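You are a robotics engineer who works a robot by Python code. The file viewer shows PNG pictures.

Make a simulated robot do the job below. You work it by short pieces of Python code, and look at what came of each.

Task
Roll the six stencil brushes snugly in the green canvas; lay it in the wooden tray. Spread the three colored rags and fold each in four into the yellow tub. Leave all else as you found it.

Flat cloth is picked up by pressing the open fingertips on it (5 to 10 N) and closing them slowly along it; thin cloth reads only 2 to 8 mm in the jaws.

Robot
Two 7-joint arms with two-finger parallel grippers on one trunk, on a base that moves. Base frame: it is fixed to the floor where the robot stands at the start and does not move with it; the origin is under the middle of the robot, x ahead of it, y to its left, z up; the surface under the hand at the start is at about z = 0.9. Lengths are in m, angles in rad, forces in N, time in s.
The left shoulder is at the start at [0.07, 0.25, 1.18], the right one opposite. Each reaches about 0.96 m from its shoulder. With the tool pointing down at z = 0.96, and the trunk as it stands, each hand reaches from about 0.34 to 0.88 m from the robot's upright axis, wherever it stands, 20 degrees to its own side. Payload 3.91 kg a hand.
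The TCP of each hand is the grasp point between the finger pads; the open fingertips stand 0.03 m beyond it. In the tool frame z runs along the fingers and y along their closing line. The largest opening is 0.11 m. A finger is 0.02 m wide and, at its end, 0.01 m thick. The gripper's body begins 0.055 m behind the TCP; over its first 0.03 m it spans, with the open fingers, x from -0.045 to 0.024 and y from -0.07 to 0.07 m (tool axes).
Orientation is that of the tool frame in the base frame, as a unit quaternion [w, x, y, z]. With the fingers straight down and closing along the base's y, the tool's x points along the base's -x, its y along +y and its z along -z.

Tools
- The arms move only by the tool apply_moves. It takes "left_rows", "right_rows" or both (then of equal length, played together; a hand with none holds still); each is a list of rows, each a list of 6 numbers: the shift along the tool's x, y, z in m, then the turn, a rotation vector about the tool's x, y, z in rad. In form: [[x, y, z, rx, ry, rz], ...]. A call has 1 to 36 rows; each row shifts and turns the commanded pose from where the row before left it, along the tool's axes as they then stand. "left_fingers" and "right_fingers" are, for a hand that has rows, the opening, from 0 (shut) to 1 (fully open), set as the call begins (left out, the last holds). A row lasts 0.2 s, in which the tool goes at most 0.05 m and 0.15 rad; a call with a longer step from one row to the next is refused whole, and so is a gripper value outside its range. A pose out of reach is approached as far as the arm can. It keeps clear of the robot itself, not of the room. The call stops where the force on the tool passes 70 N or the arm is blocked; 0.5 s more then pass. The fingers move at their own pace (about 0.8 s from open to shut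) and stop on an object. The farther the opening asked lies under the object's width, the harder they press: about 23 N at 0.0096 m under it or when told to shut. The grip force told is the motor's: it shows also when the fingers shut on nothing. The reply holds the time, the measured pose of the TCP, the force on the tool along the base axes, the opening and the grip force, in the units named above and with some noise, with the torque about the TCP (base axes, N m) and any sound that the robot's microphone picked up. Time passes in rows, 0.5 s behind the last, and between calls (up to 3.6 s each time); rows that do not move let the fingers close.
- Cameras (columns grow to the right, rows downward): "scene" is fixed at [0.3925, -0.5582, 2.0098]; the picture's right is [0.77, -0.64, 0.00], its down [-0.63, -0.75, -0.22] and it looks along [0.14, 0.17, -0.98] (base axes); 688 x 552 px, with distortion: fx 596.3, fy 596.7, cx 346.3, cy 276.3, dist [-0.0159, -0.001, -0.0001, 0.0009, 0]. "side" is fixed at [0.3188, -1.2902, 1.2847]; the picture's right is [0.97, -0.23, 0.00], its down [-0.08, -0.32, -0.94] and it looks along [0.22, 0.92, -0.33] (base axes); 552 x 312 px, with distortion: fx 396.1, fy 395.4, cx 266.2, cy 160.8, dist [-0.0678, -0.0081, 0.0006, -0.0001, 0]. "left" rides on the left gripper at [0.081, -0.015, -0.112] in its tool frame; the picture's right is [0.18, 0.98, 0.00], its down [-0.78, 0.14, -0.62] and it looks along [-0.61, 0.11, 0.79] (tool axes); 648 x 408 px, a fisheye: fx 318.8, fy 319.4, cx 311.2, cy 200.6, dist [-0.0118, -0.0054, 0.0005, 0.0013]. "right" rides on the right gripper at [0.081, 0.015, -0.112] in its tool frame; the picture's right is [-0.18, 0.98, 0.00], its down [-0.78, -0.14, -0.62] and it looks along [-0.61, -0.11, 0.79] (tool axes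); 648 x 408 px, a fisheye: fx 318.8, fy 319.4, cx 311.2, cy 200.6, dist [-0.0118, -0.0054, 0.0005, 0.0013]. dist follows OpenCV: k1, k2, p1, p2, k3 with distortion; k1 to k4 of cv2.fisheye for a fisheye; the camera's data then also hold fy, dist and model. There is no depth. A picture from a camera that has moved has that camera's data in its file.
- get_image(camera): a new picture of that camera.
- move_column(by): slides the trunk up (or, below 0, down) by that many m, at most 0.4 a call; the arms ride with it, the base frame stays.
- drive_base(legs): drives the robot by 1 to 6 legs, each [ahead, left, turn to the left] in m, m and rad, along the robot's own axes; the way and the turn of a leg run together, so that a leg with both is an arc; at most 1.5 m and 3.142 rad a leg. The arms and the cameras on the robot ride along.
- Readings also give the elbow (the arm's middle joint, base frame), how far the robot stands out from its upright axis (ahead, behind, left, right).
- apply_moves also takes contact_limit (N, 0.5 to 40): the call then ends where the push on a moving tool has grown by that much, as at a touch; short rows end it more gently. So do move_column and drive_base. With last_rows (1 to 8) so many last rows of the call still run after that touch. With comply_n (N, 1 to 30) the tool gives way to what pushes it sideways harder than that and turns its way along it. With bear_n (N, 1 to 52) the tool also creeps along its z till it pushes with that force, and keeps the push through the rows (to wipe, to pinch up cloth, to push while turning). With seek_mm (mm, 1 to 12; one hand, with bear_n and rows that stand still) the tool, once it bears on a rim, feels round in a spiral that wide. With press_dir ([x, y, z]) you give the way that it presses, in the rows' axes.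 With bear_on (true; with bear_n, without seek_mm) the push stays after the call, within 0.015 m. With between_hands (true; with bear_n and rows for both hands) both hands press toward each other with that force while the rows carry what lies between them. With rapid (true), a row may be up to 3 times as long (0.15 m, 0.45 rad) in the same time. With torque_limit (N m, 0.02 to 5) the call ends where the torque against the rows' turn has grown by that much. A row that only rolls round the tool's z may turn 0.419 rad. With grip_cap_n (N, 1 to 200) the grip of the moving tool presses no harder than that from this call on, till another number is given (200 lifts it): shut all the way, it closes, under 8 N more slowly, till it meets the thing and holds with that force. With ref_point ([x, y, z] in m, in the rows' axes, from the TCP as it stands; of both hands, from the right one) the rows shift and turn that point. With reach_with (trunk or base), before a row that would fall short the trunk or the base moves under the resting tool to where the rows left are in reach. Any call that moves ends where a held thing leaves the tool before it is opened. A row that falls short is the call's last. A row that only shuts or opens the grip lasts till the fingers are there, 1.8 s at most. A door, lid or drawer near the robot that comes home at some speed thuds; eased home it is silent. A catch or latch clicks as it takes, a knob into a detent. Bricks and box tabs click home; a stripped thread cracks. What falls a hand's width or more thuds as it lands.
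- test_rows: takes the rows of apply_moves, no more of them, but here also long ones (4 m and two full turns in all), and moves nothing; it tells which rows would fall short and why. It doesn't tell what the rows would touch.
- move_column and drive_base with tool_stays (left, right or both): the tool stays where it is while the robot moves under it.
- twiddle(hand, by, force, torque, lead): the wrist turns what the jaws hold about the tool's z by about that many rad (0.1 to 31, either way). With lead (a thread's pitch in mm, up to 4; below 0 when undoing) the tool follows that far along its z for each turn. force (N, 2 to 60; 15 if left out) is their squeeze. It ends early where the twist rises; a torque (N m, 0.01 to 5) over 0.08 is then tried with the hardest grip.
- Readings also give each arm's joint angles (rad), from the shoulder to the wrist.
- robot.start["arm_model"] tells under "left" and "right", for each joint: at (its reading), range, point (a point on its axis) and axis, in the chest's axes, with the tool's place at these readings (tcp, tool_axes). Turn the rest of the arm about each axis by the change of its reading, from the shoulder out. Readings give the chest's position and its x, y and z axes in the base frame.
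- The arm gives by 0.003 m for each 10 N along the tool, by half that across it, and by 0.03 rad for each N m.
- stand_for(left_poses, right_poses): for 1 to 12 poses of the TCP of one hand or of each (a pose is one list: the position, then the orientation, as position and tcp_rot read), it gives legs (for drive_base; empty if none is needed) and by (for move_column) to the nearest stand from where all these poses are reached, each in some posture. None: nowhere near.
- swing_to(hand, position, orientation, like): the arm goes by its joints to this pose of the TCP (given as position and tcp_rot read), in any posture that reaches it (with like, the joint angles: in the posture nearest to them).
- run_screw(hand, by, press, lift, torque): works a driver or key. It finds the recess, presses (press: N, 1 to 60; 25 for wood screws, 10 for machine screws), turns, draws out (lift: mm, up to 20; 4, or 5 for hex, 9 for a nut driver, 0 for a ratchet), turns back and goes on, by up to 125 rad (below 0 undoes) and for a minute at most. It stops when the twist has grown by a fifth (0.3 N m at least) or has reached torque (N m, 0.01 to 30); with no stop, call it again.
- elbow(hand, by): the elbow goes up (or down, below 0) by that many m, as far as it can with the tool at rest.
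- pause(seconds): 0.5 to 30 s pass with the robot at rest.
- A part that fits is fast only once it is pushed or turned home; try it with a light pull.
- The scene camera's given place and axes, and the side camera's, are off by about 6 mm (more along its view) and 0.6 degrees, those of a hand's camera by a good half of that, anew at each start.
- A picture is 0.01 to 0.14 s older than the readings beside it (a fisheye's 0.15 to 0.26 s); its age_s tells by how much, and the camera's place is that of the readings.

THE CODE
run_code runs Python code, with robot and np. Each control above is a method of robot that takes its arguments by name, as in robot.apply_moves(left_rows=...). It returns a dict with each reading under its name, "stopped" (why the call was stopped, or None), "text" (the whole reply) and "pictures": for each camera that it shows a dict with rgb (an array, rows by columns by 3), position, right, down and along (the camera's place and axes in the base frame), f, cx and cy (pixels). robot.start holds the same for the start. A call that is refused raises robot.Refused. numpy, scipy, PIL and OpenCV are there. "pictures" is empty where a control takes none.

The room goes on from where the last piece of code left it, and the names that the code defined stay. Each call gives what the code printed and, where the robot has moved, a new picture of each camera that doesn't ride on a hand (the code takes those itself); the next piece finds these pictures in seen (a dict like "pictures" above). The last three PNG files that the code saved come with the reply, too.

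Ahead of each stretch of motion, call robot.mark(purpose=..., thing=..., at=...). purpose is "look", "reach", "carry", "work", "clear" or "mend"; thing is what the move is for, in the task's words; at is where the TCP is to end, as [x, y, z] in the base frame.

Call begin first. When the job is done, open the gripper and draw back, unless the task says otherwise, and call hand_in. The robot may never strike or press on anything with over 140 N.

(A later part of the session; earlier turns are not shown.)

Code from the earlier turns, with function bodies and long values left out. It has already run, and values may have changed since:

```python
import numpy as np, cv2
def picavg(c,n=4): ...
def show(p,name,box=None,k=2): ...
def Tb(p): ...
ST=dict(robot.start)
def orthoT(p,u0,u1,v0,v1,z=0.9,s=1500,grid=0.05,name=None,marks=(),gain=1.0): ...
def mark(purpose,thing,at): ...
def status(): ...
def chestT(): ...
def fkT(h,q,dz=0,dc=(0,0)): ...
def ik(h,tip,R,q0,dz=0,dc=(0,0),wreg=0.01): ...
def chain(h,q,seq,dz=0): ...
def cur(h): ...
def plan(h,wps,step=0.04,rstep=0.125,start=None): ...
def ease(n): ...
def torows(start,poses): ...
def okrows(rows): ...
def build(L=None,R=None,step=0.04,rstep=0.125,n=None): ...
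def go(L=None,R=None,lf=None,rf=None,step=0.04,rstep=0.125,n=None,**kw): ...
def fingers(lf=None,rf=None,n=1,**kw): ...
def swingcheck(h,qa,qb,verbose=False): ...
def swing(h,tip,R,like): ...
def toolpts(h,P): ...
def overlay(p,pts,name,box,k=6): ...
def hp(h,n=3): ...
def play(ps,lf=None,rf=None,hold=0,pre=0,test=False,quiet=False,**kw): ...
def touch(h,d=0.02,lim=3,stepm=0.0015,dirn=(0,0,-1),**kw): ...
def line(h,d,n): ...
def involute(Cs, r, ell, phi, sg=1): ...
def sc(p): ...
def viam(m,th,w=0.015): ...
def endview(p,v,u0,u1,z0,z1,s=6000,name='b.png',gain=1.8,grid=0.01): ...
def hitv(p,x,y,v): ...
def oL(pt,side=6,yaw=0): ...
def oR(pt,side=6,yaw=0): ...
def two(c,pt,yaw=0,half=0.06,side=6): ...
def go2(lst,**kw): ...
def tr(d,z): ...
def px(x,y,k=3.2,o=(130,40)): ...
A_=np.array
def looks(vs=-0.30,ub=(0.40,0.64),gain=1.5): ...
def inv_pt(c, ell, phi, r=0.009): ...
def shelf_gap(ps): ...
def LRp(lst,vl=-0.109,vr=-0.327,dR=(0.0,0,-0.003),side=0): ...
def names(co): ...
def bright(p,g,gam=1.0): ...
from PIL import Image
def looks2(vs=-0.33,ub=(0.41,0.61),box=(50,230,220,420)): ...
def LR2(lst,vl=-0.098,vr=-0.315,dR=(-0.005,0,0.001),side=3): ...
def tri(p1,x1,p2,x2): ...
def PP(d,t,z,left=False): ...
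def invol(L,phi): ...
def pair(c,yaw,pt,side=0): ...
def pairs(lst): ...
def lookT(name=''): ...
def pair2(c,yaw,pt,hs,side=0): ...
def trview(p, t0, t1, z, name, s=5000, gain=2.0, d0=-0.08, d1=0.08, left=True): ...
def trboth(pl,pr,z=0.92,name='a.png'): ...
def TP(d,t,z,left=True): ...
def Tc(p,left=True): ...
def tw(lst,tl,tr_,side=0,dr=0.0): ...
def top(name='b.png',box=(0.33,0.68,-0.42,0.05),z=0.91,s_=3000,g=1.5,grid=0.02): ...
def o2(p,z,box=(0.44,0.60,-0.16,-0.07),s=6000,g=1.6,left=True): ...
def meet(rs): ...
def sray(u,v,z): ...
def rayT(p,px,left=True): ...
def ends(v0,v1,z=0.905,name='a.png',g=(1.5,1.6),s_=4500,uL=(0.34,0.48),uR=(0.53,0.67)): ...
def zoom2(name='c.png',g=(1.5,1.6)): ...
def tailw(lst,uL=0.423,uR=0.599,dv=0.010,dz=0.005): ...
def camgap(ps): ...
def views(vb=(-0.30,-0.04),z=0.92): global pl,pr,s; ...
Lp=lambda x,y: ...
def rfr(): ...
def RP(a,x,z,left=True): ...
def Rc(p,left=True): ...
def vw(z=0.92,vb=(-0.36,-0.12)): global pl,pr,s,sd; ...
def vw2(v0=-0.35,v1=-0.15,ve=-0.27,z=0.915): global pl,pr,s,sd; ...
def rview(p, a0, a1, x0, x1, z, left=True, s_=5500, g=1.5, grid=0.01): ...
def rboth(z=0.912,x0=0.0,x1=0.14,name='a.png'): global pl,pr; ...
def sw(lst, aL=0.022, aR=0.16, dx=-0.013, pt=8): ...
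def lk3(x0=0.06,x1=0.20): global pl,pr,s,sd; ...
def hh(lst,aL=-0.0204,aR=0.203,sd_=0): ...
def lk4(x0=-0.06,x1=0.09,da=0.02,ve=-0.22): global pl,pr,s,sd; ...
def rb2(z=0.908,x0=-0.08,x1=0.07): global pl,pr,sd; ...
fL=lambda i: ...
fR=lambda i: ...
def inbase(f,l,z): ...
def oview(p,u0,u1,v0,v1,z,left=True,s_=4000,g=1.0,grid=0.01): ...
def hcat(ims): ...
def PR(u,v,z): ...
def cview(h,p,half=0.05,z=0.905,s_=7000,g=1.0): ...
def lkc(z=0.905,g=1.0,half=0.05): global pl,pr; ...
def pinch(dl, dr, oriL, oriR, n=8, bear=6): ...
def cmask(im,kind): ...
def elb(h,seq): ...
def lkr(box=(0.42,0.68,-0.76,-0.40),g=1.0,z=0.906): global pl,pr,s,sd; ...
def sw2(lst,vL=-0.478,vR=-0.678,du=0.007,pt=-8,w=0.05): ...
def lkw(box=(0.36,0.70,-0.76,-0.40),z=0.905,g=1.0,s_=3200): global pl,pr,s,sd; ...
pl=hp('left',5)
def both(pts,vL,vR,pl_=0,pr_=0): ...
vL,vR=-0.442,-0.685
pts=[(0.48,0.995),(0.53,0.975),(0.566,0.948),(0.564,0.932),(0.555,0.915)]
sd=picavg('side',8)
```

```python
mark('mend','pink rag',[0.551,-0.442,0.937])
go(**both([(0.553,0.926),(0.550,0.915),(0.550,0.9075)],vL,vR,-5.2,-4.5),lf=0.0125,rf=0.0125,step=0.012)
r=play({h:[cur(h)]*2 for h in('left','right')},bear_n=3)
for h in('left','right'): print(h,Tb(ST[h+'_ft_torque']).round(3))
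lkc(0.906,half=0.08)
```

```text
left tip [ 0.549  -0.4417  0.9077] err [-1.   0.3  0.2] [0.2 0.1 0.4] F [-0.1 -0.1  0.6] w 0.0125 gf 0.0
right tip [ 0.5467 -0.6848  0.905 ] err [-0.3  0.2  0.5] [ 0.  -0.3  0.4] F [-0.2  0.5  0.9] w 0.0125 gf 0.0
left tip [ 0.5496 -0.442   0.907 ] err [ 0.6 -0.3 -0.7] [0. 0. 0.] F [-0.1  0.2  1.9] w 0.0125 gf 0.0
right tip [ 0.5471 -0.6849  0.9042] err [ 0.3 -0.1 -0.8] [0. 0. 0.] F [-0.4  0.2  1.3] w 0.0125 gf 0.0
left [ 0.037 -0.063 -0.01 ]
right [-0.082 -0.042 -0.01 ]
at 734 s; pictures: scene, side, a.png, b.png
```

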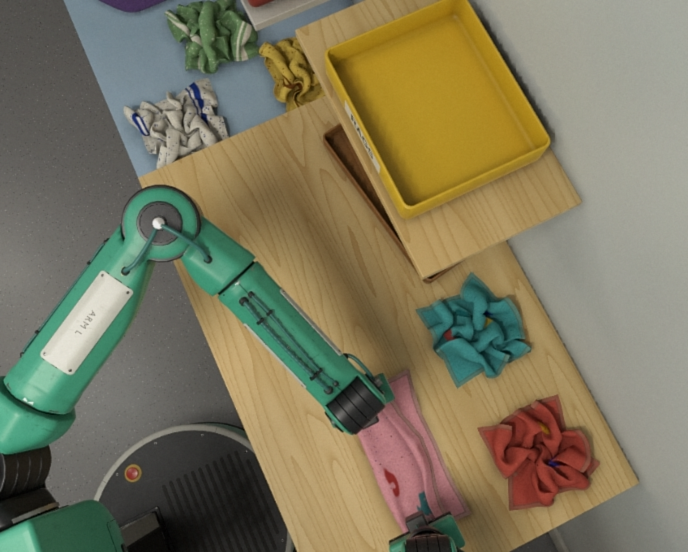

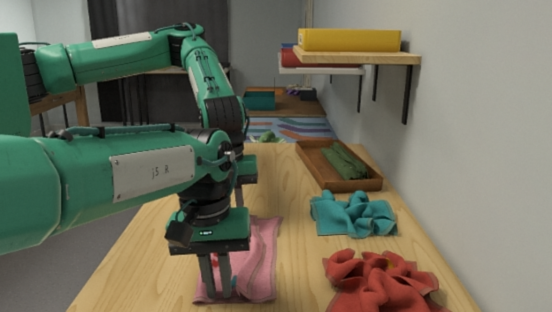

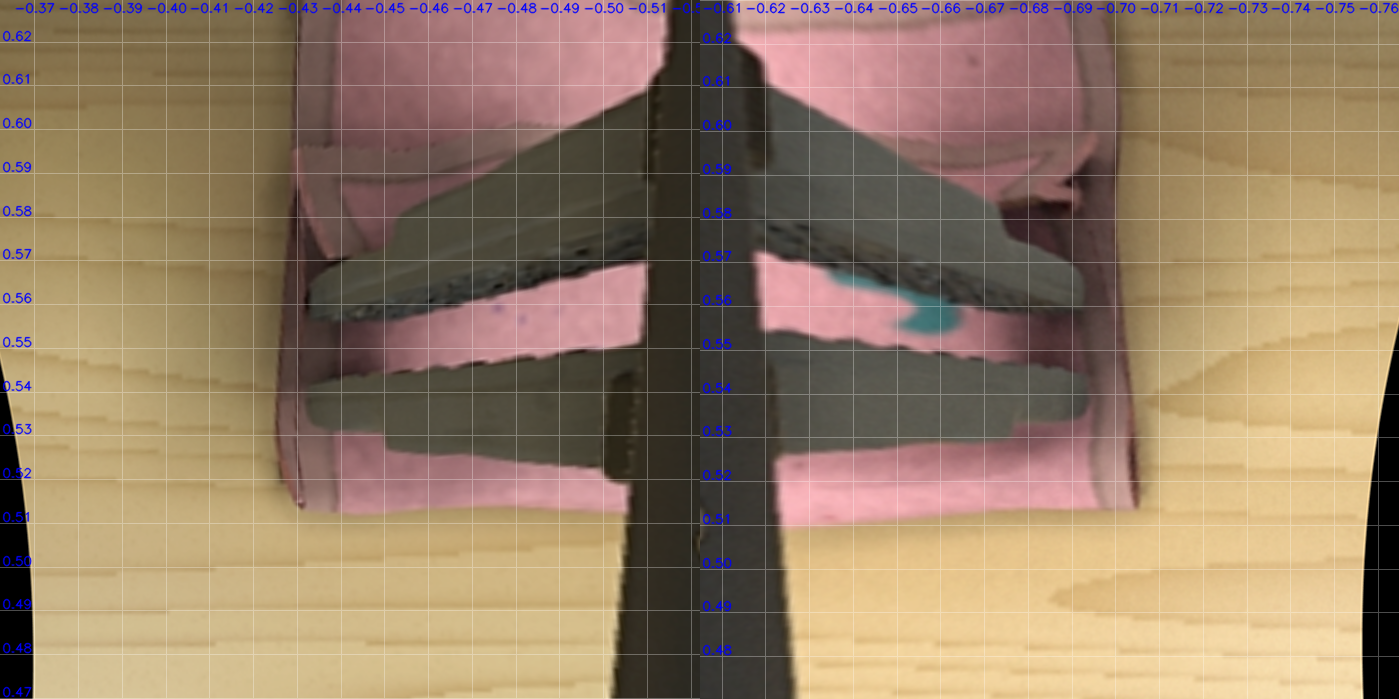

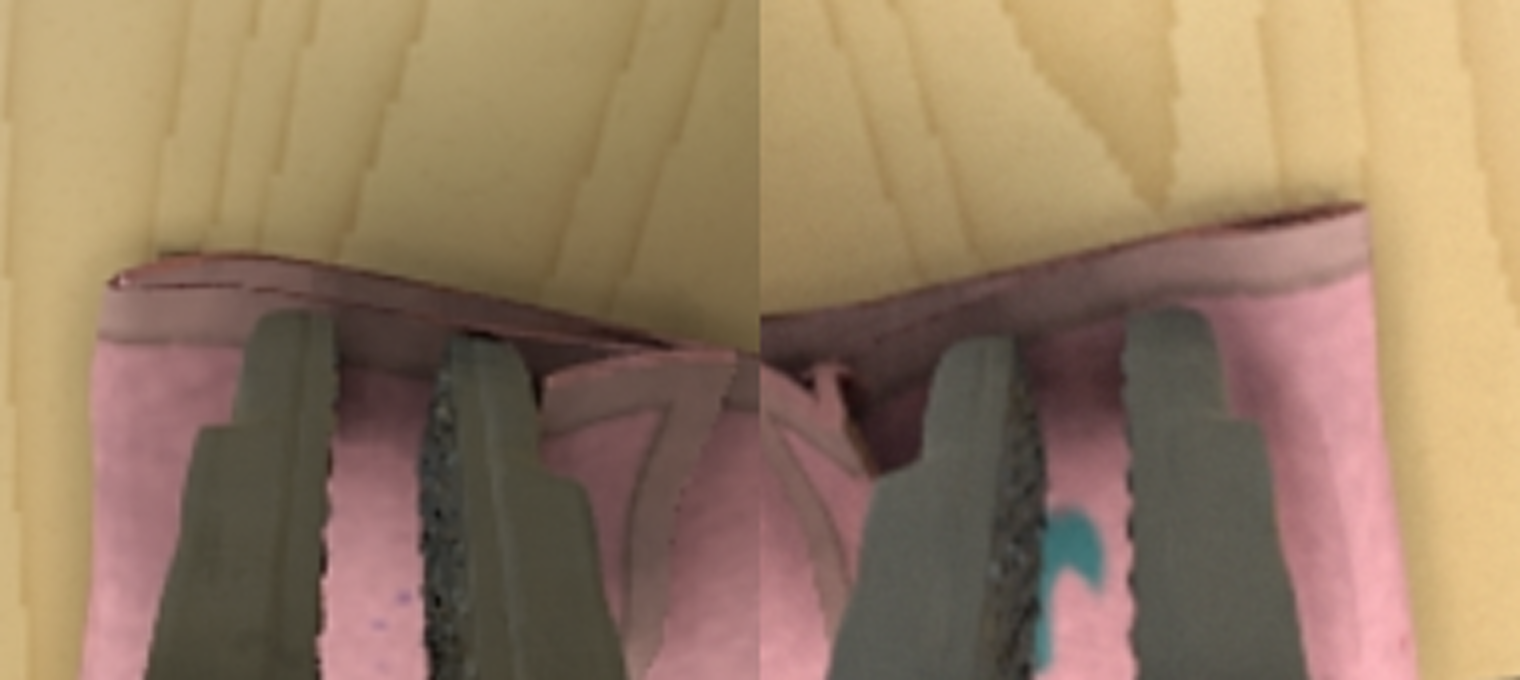

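```python
for w in (0.04,0.068):
    ps={h:line(h,[0.011,0,0.0005],2) for h in('left','right')}
    r=play(ps,lf=w,rf=w,bear_n=4)
for h in('left','right'): print(h,Tb(ST[h+'_ft_torque']).round(3))
lkc(0.906,half=0.08)
sd=picavg('side',8); show(bright(sd,1.2,0.9),'c.png',(100,170,330,312),5.5)
```

```text
left tip [ 0.5604 -0.4422  0.9075] err [-0.2 -0.2 -0. ] [-0.   0.2 -0. ] F [-1.4 -0.5  4.5] w 0.0403 gf 0.1
right tip [ 0.5573 -0.6847  0.9046] err [-0.8  0.3 -0.1] [0.1 0.3 0. ] F [-0.8  0.6  2.7] w 0.0376 gf 0.0
left tip [ 0.5711 -0.4424  0.9089] err [-0.3 -0.2  0.9] [ 0.1 -0.1  0. ] F [-1.3 -0.3  4.4] w 0.0658 gf 0.3
right tip [ 0.5683 -0.6851  0.9057] err [-0.  -0.4  0.6] [-0.   0.3  0.1] F [-0.7  0.2  3.3] w 0.0677 gf 0.0
left [0.016 0.097 0.   ]
right [-0.102  0.077 -0.02 ]
at 736 s; pictures: scene, side, a.png, b.png, c.png
```

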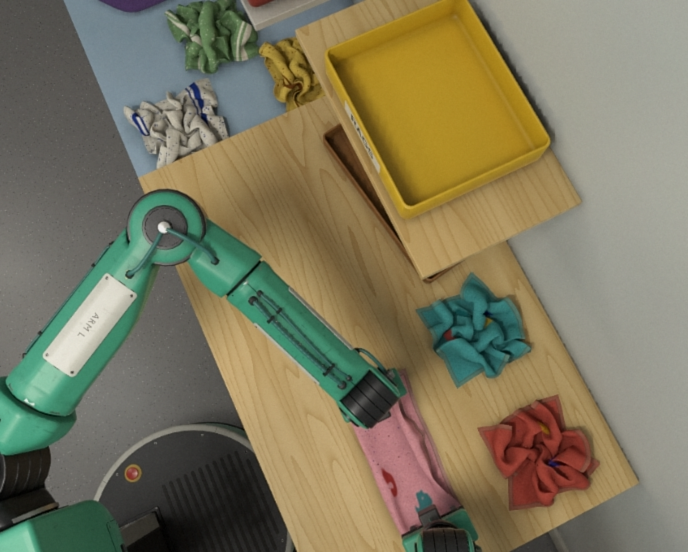

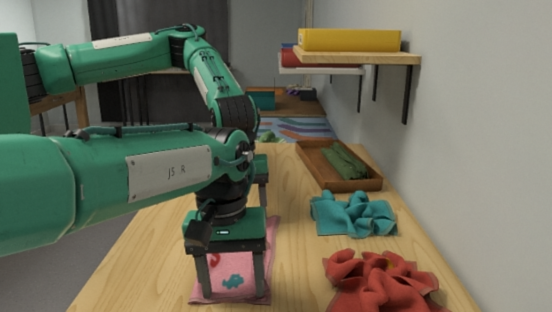

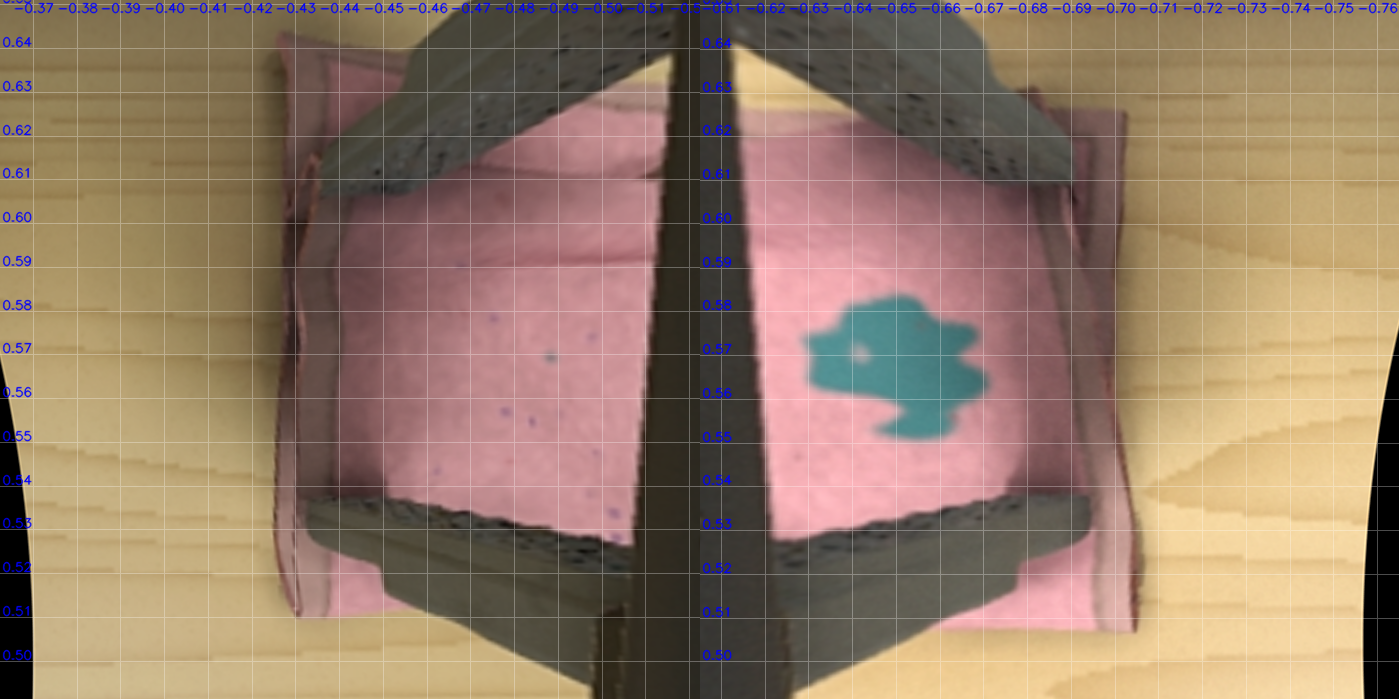

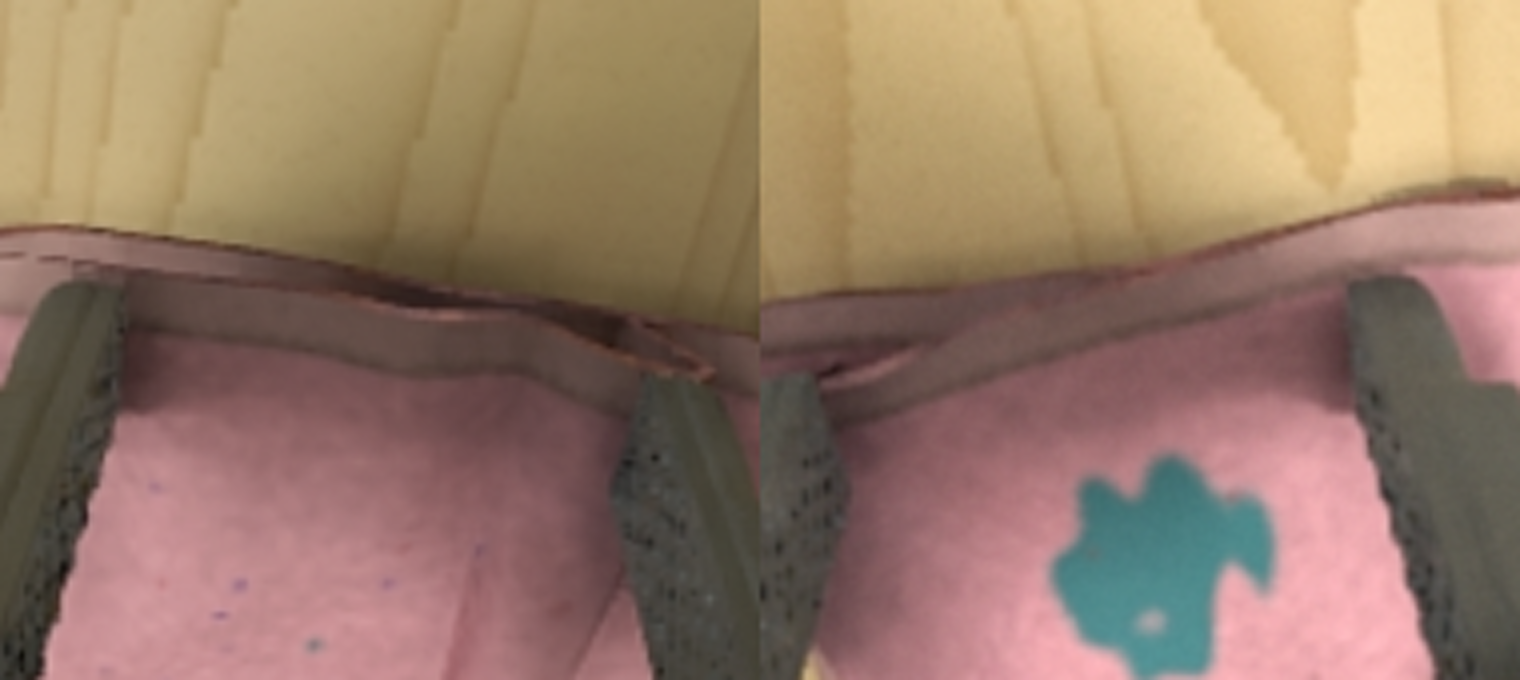

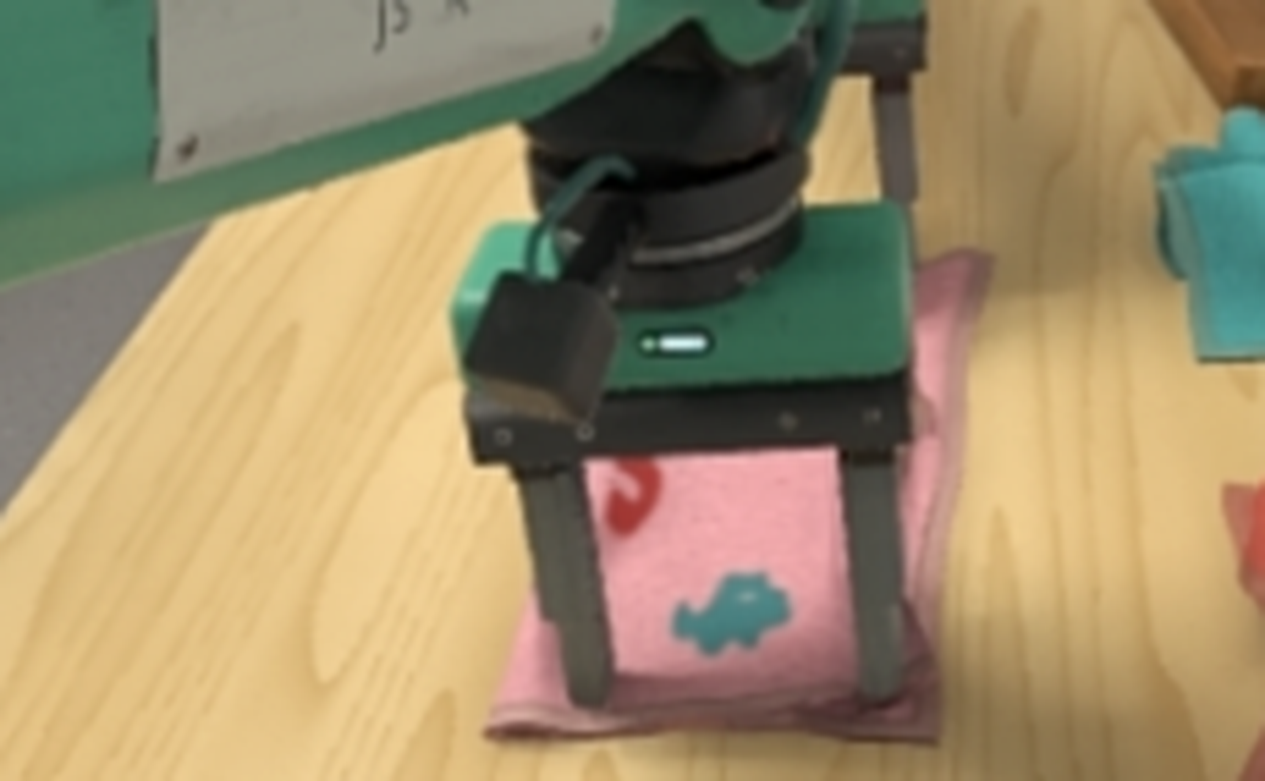

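```python
mark('clear','pink rag',[0.565,-0.442,0.99])
go(L=[(A_([0.571,-0.4424,0.925]),oL(-5,0,0)),(A_([0.562,-0.445,0.975]),oL(-1,0,0))],R=[(PR(0.571,-0.685,0.925),oR(-4,0,0)),(PR(0.562,-0.69,0.975),oR(0,0,0))],step=0.025,hold=1)
lkw((0.46,0.68,-0.74,-0.40),s_=4000)
```

```text
left tip [ 0.5629 -0.4442  0.9738] err [ 0.9  0.8 -1.2] [ 0.  -0.5 -0.1] F [-0.3 -0.2  0.4] w 0.0686 gf 0.1
right tip [ 0.5589 -0.6896  0.9707] err [-0.1  0.4 -1.3] [-0.1 -0.3 -0. ] F [-0.2  0.6  0.8] w 0.0675 gf 0.1
at 737 s; pictures: scene, side, a.png, b.png, c.png
```

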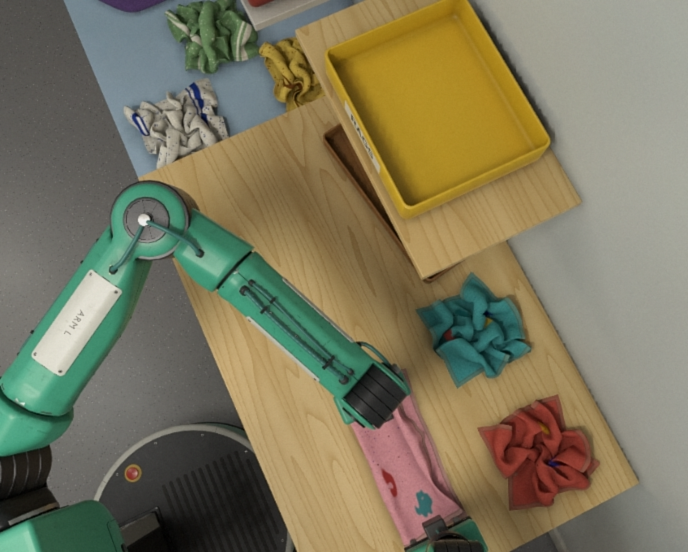

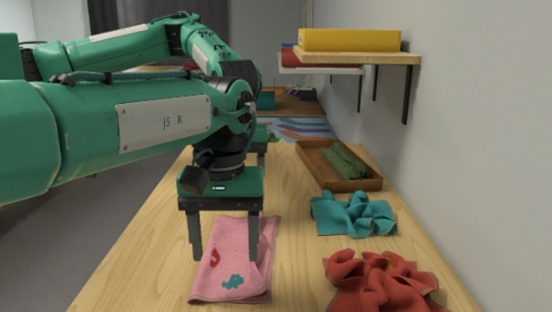

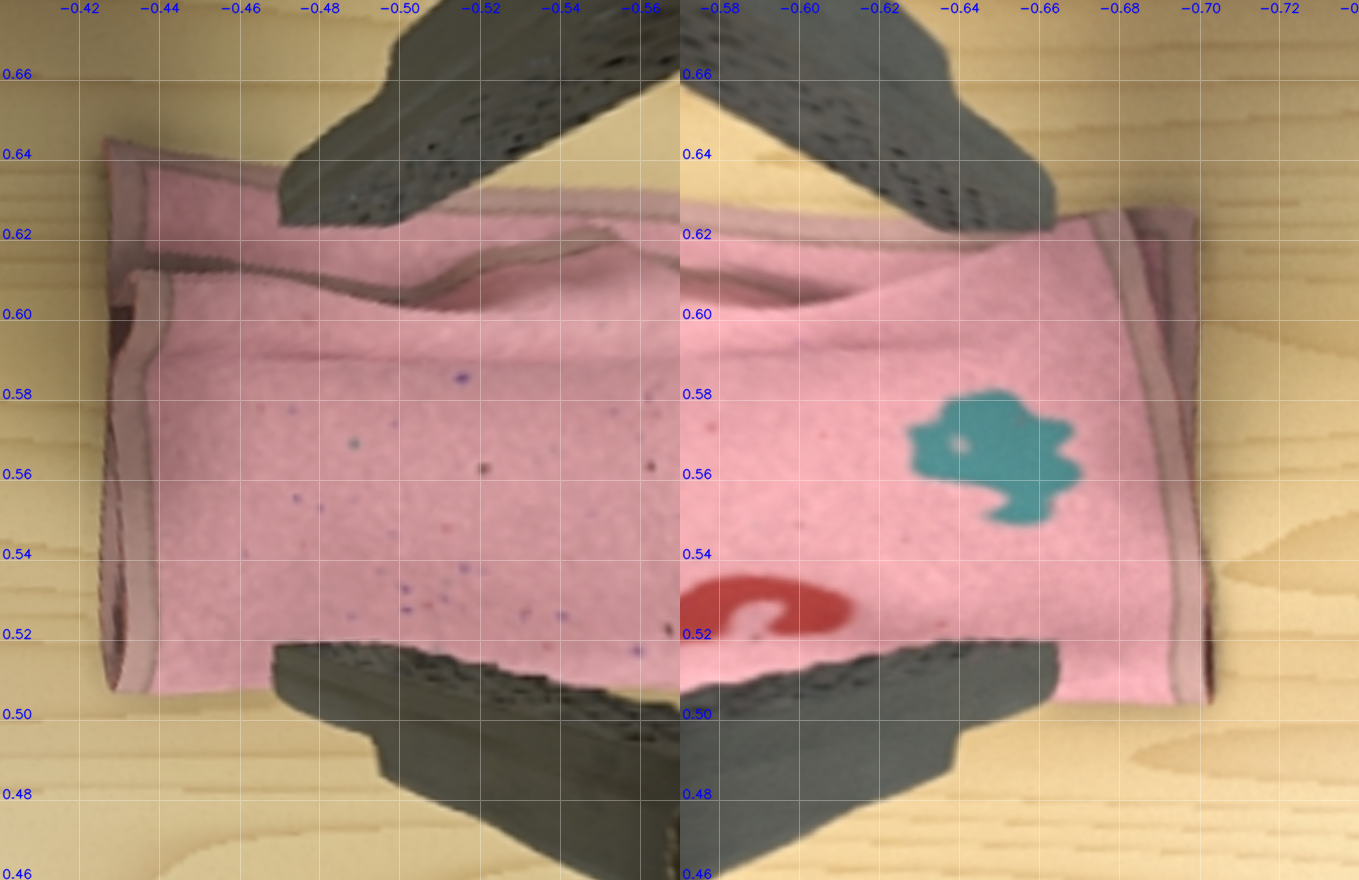

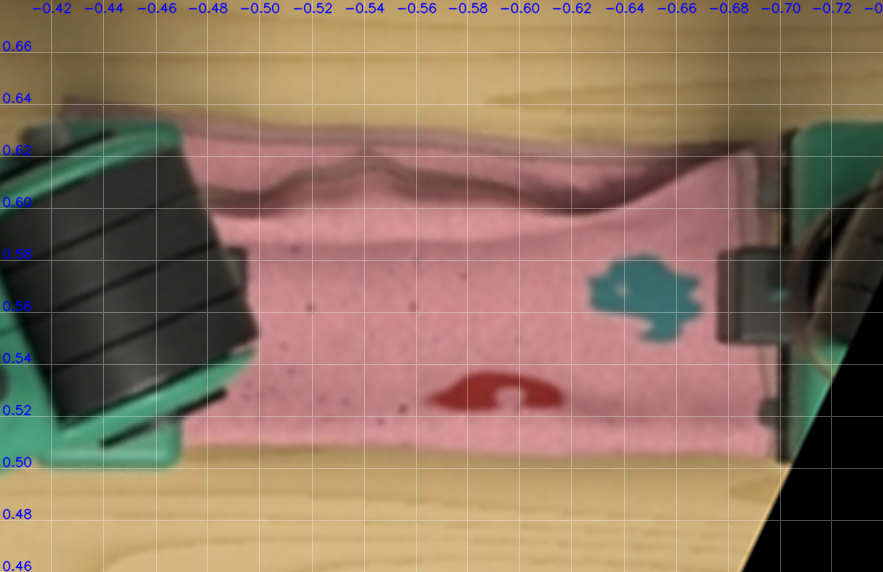

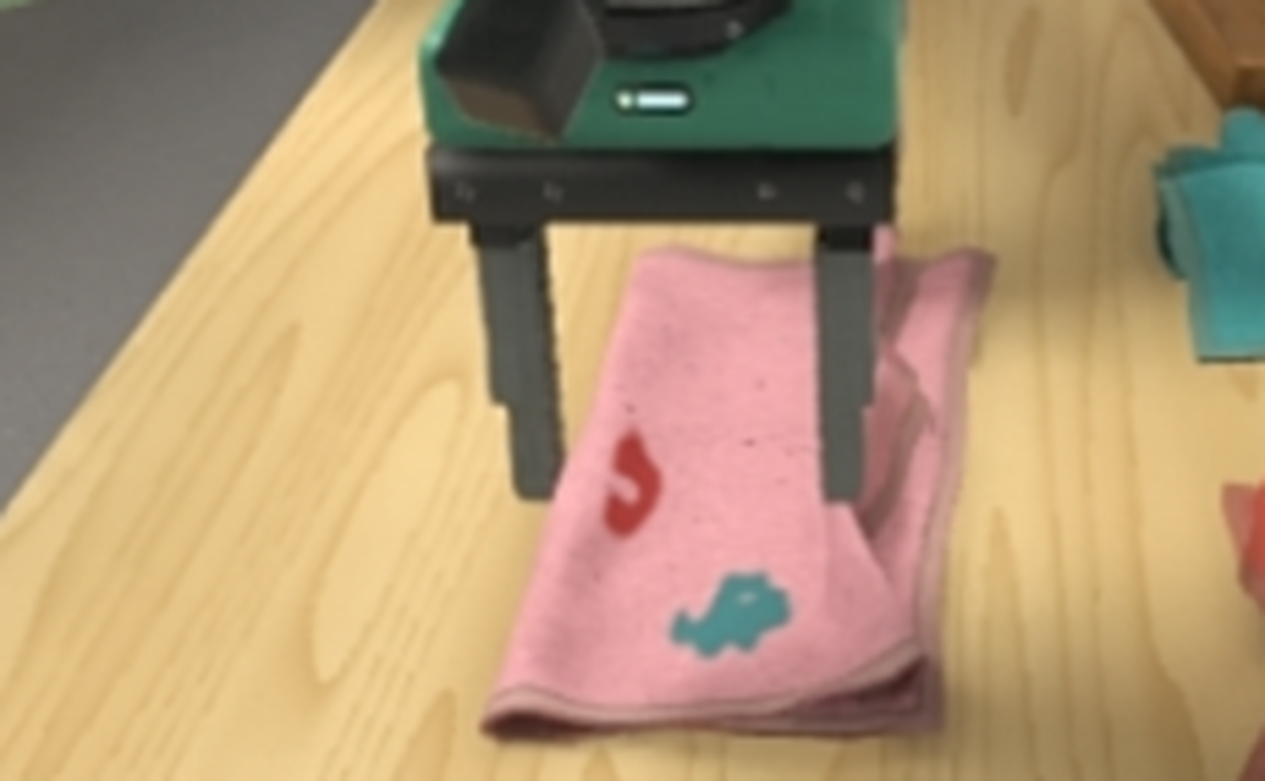

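```python
mark('reach','pink rag middle',[0.57,-0.557,0.94])
Lw=[(A_([0.566,-0.50,0.985]),oL(0,0,50)),(A_([0.570,-0.557,0.955]),oL(0,0,88)),(A_([0.570,-0.557,0.916]),oL(0,0,88))]
Rw=[(PR(0.56,-0.75,1.0),oR(0,0,0)),(PR(0.56,-0.775,1.01),oR(0,0,0))]
elb('right',Rw); elb('left',Lw)
rows,ps=build(Lw,Rw,0.04,0.14)
print(len(ps['left']),[round(float(np.linalg.norm(a[0]-b[0])),3) for a,b in zip(ps['left'],ps['right'])])
play(ps,lf=0.056)
def lk1(h='left',z=0.906,half=0.09,g=1.0):
    global pl,sd
    pl=hp(h,5)
    Image.fromarray(cview(h,pl,half,z,int(450/half),g)).save('a.png')
    Image.fromarray(cv2.resize(bright(pl,g,0.9)['rgb'][0:260,130:500],None,fx=3.5,fy=3.5,interpolation=cv2.INTER_CUBIC)).save('b.png')
    sd=picavg('side',8); show(bright(sd,1.2,0.9),'c.png',(100,170,330,312),5.5)
lk1(half=0.15)
```

```text
right [ 1.73  0.72 -1.69  1.78  1.68 -1.53 -0.53] 0.0 elb [ 0.35 -1.06  1.23] wr [ 0.56 -0.75  1.22] dcam 0.3
right [ 1.74  0.77 -1.69  1.78  1.69 -1.55 -0.58] 0.0 elb [ 0.34 -1.07  1.23] wr [ 0.56 -0.77  1.23] dcam 0.31
left [ 1.87  0.4  -1.91  1.65  1.83 -1.34  0.48] 0.0 elb [ 0.41 -0.17  1.29] wr [ 0.57 -0.5   1.21] dcam 1.02
left [ 1.85  0.24 -1.97  1.55  1.86 -1.26  1.18] 0.0 elb [ 0.43 -0.23  1.28] wr [ 0.57 -0.56  1.18] dcam 0.96
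left [ 1.8   0.23 -2.    1.54  1.81 -1.21  1.19] 0.0 elb [ 0.43 -0.24  1.26] wr [ 0.57 -0.56  1.14] dcam 0.95
13 [0.245, 0.245, 0.243, 0.241, 0.239, 0.236, 0.233, 0.225, 0.217, 0.212, 0.214, 0.227, 0.237]
left tip [ 0.5697 -0.5581  0.9153] err [-0.3 -1.1 -0.7] [0.1 0.4 0.2] F [-0.4 -0.3  0.3] w 0.0558 gf 0.0
right tip [ 0.5571 -0.7749  1.0065] err [ 0.1  0.1 -0.5] [-0.1 -0.3 -0. ] F [-0.3  0.4  0.7] w 0.0675 gf 0.0
at 741 s; pictures: scene, side, a.png, b.png, c.png
```

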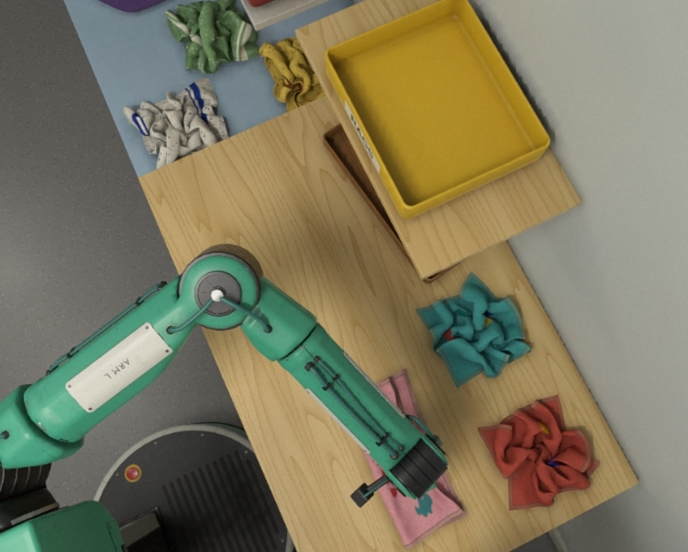

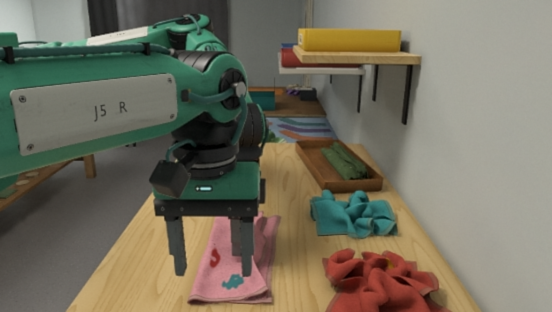

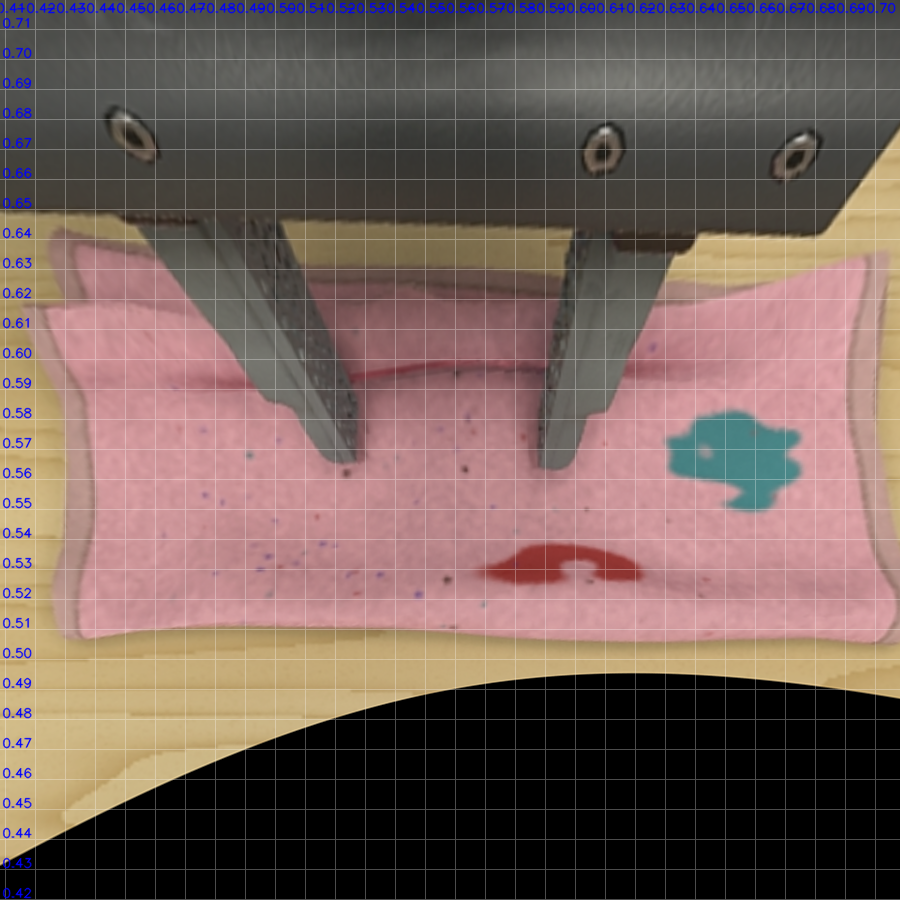

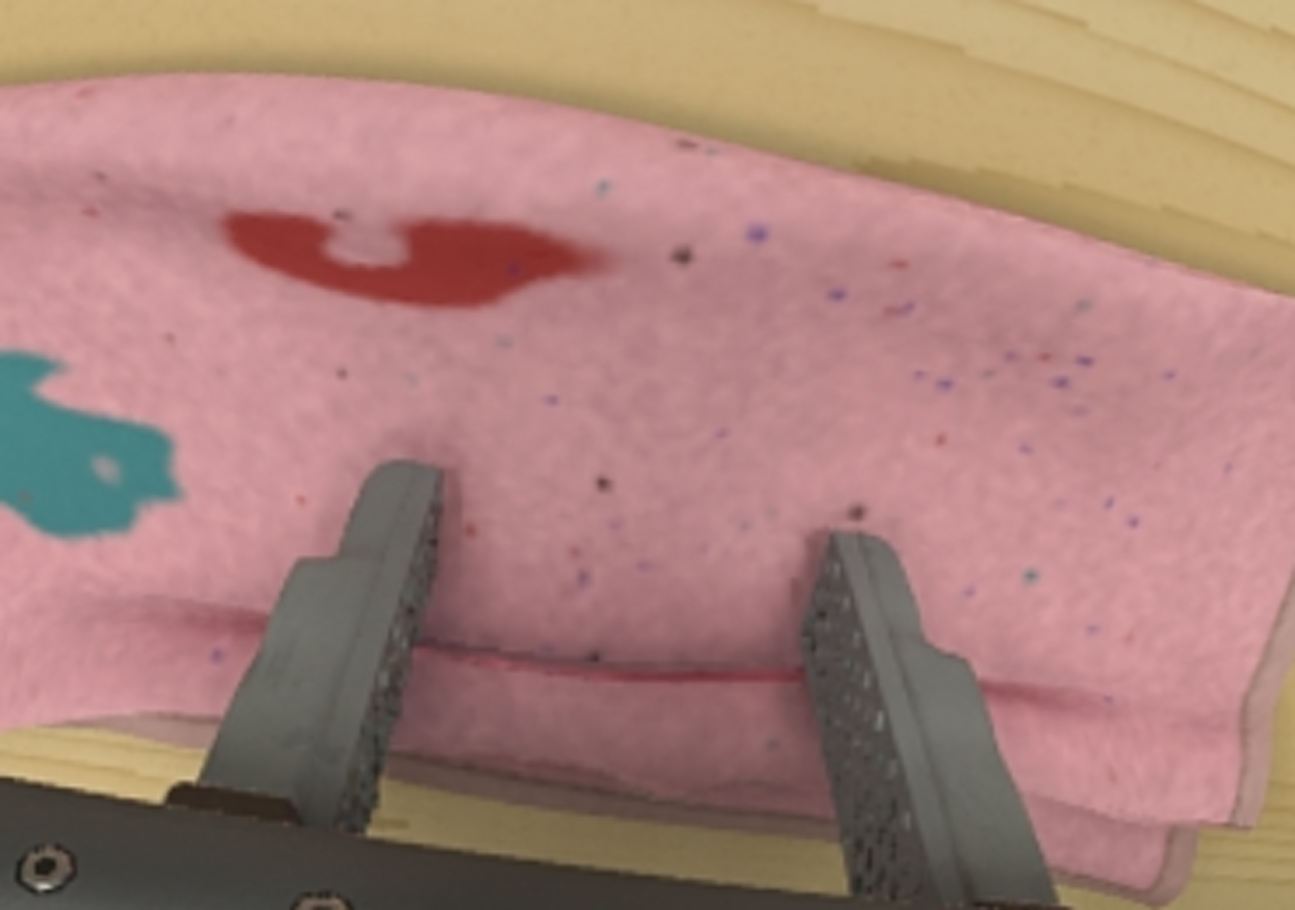

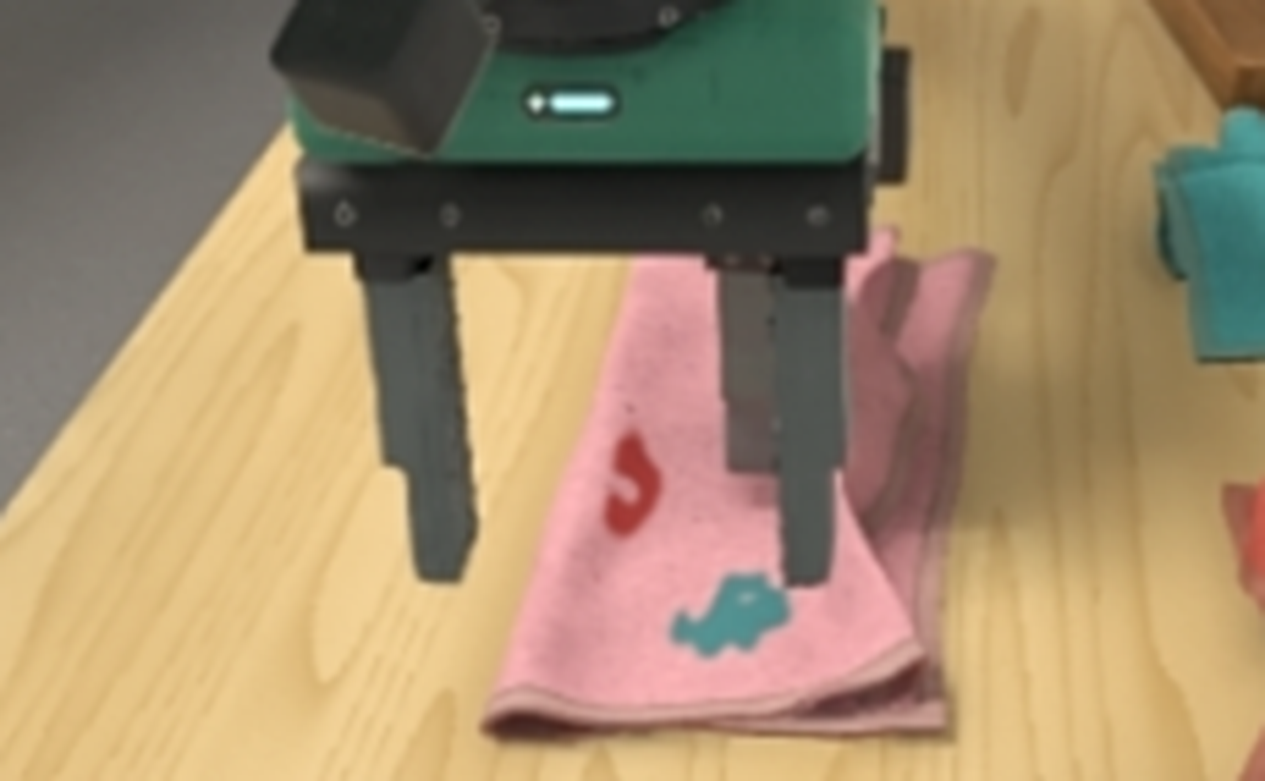

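```python
t0=Tb(ST['left_ft_torque']); print('zero',t0.round(3))
go(L=[(A_([0.569,-0.557,0.9065]),oL(0,0,88))],n=2)
r=play({'left':[cur('left')]*3},bear_n=7)
print(Tb(ST['left_ft_torque']).round(3))
```

```text
zero [ 0.035 -0.094 -0.01 ]
left tip [ 0.5686 -0.5573  0.9063] err [-0.4 -0.3 -0.2] [-0.1 -0.  -0.3] F [-0.2 -0.5  0.4] w 0.0558 gf 0.0
left tip [ 0.569  -0.5573  0.9045] err [ 0.4 -0.  -1.8] [ 0.  -0.1  0. ] F [-1.8 -0.1  8.6] w 0.0557 gf 0.1
[ 0.034 -0.012 -0.01 ]
at 742 s; pictures: scene, side
```

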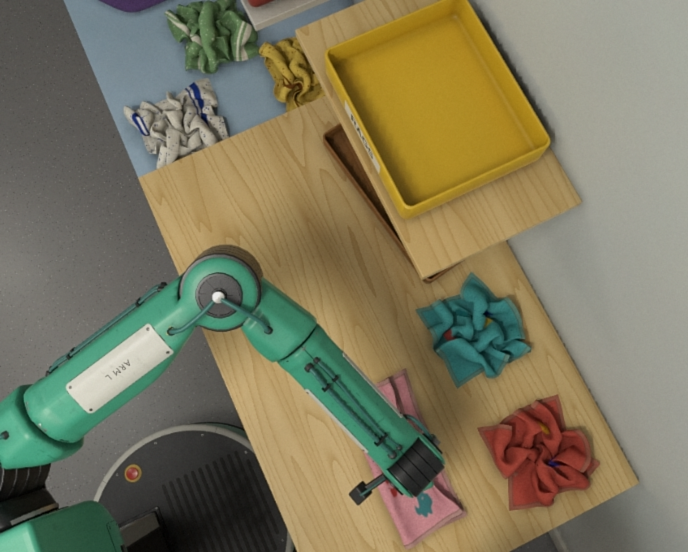

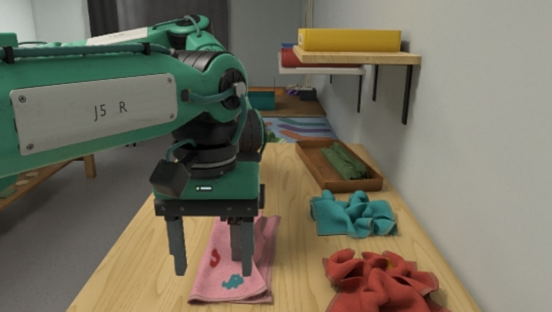

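```python
r=play({'left':[cur('left')]*22},lf=0,bear_n=7,grip_cap_n=7.8)
print(Tb(ST['left_ft_torque']).round(3))
lk1(half=0.13); s=picavg('scene',8); orthoT(sc(s),0.46,0.68,-0.74,-0.40,0.906,2600,0.02,'a.png',gain=1.1)
```

```text
left tip [ 0.5689 -0.5576  0.9045] err [-0.2 -0.3  0. ] [-0.2 -0.   0.2] F [-0.1 -1.7  8.8] w 0.0115 gf 7.1
[ 0.042 -0.041  0.   ]
at 751 s; pictures: scene, side, b.png, c.png, a.png
```

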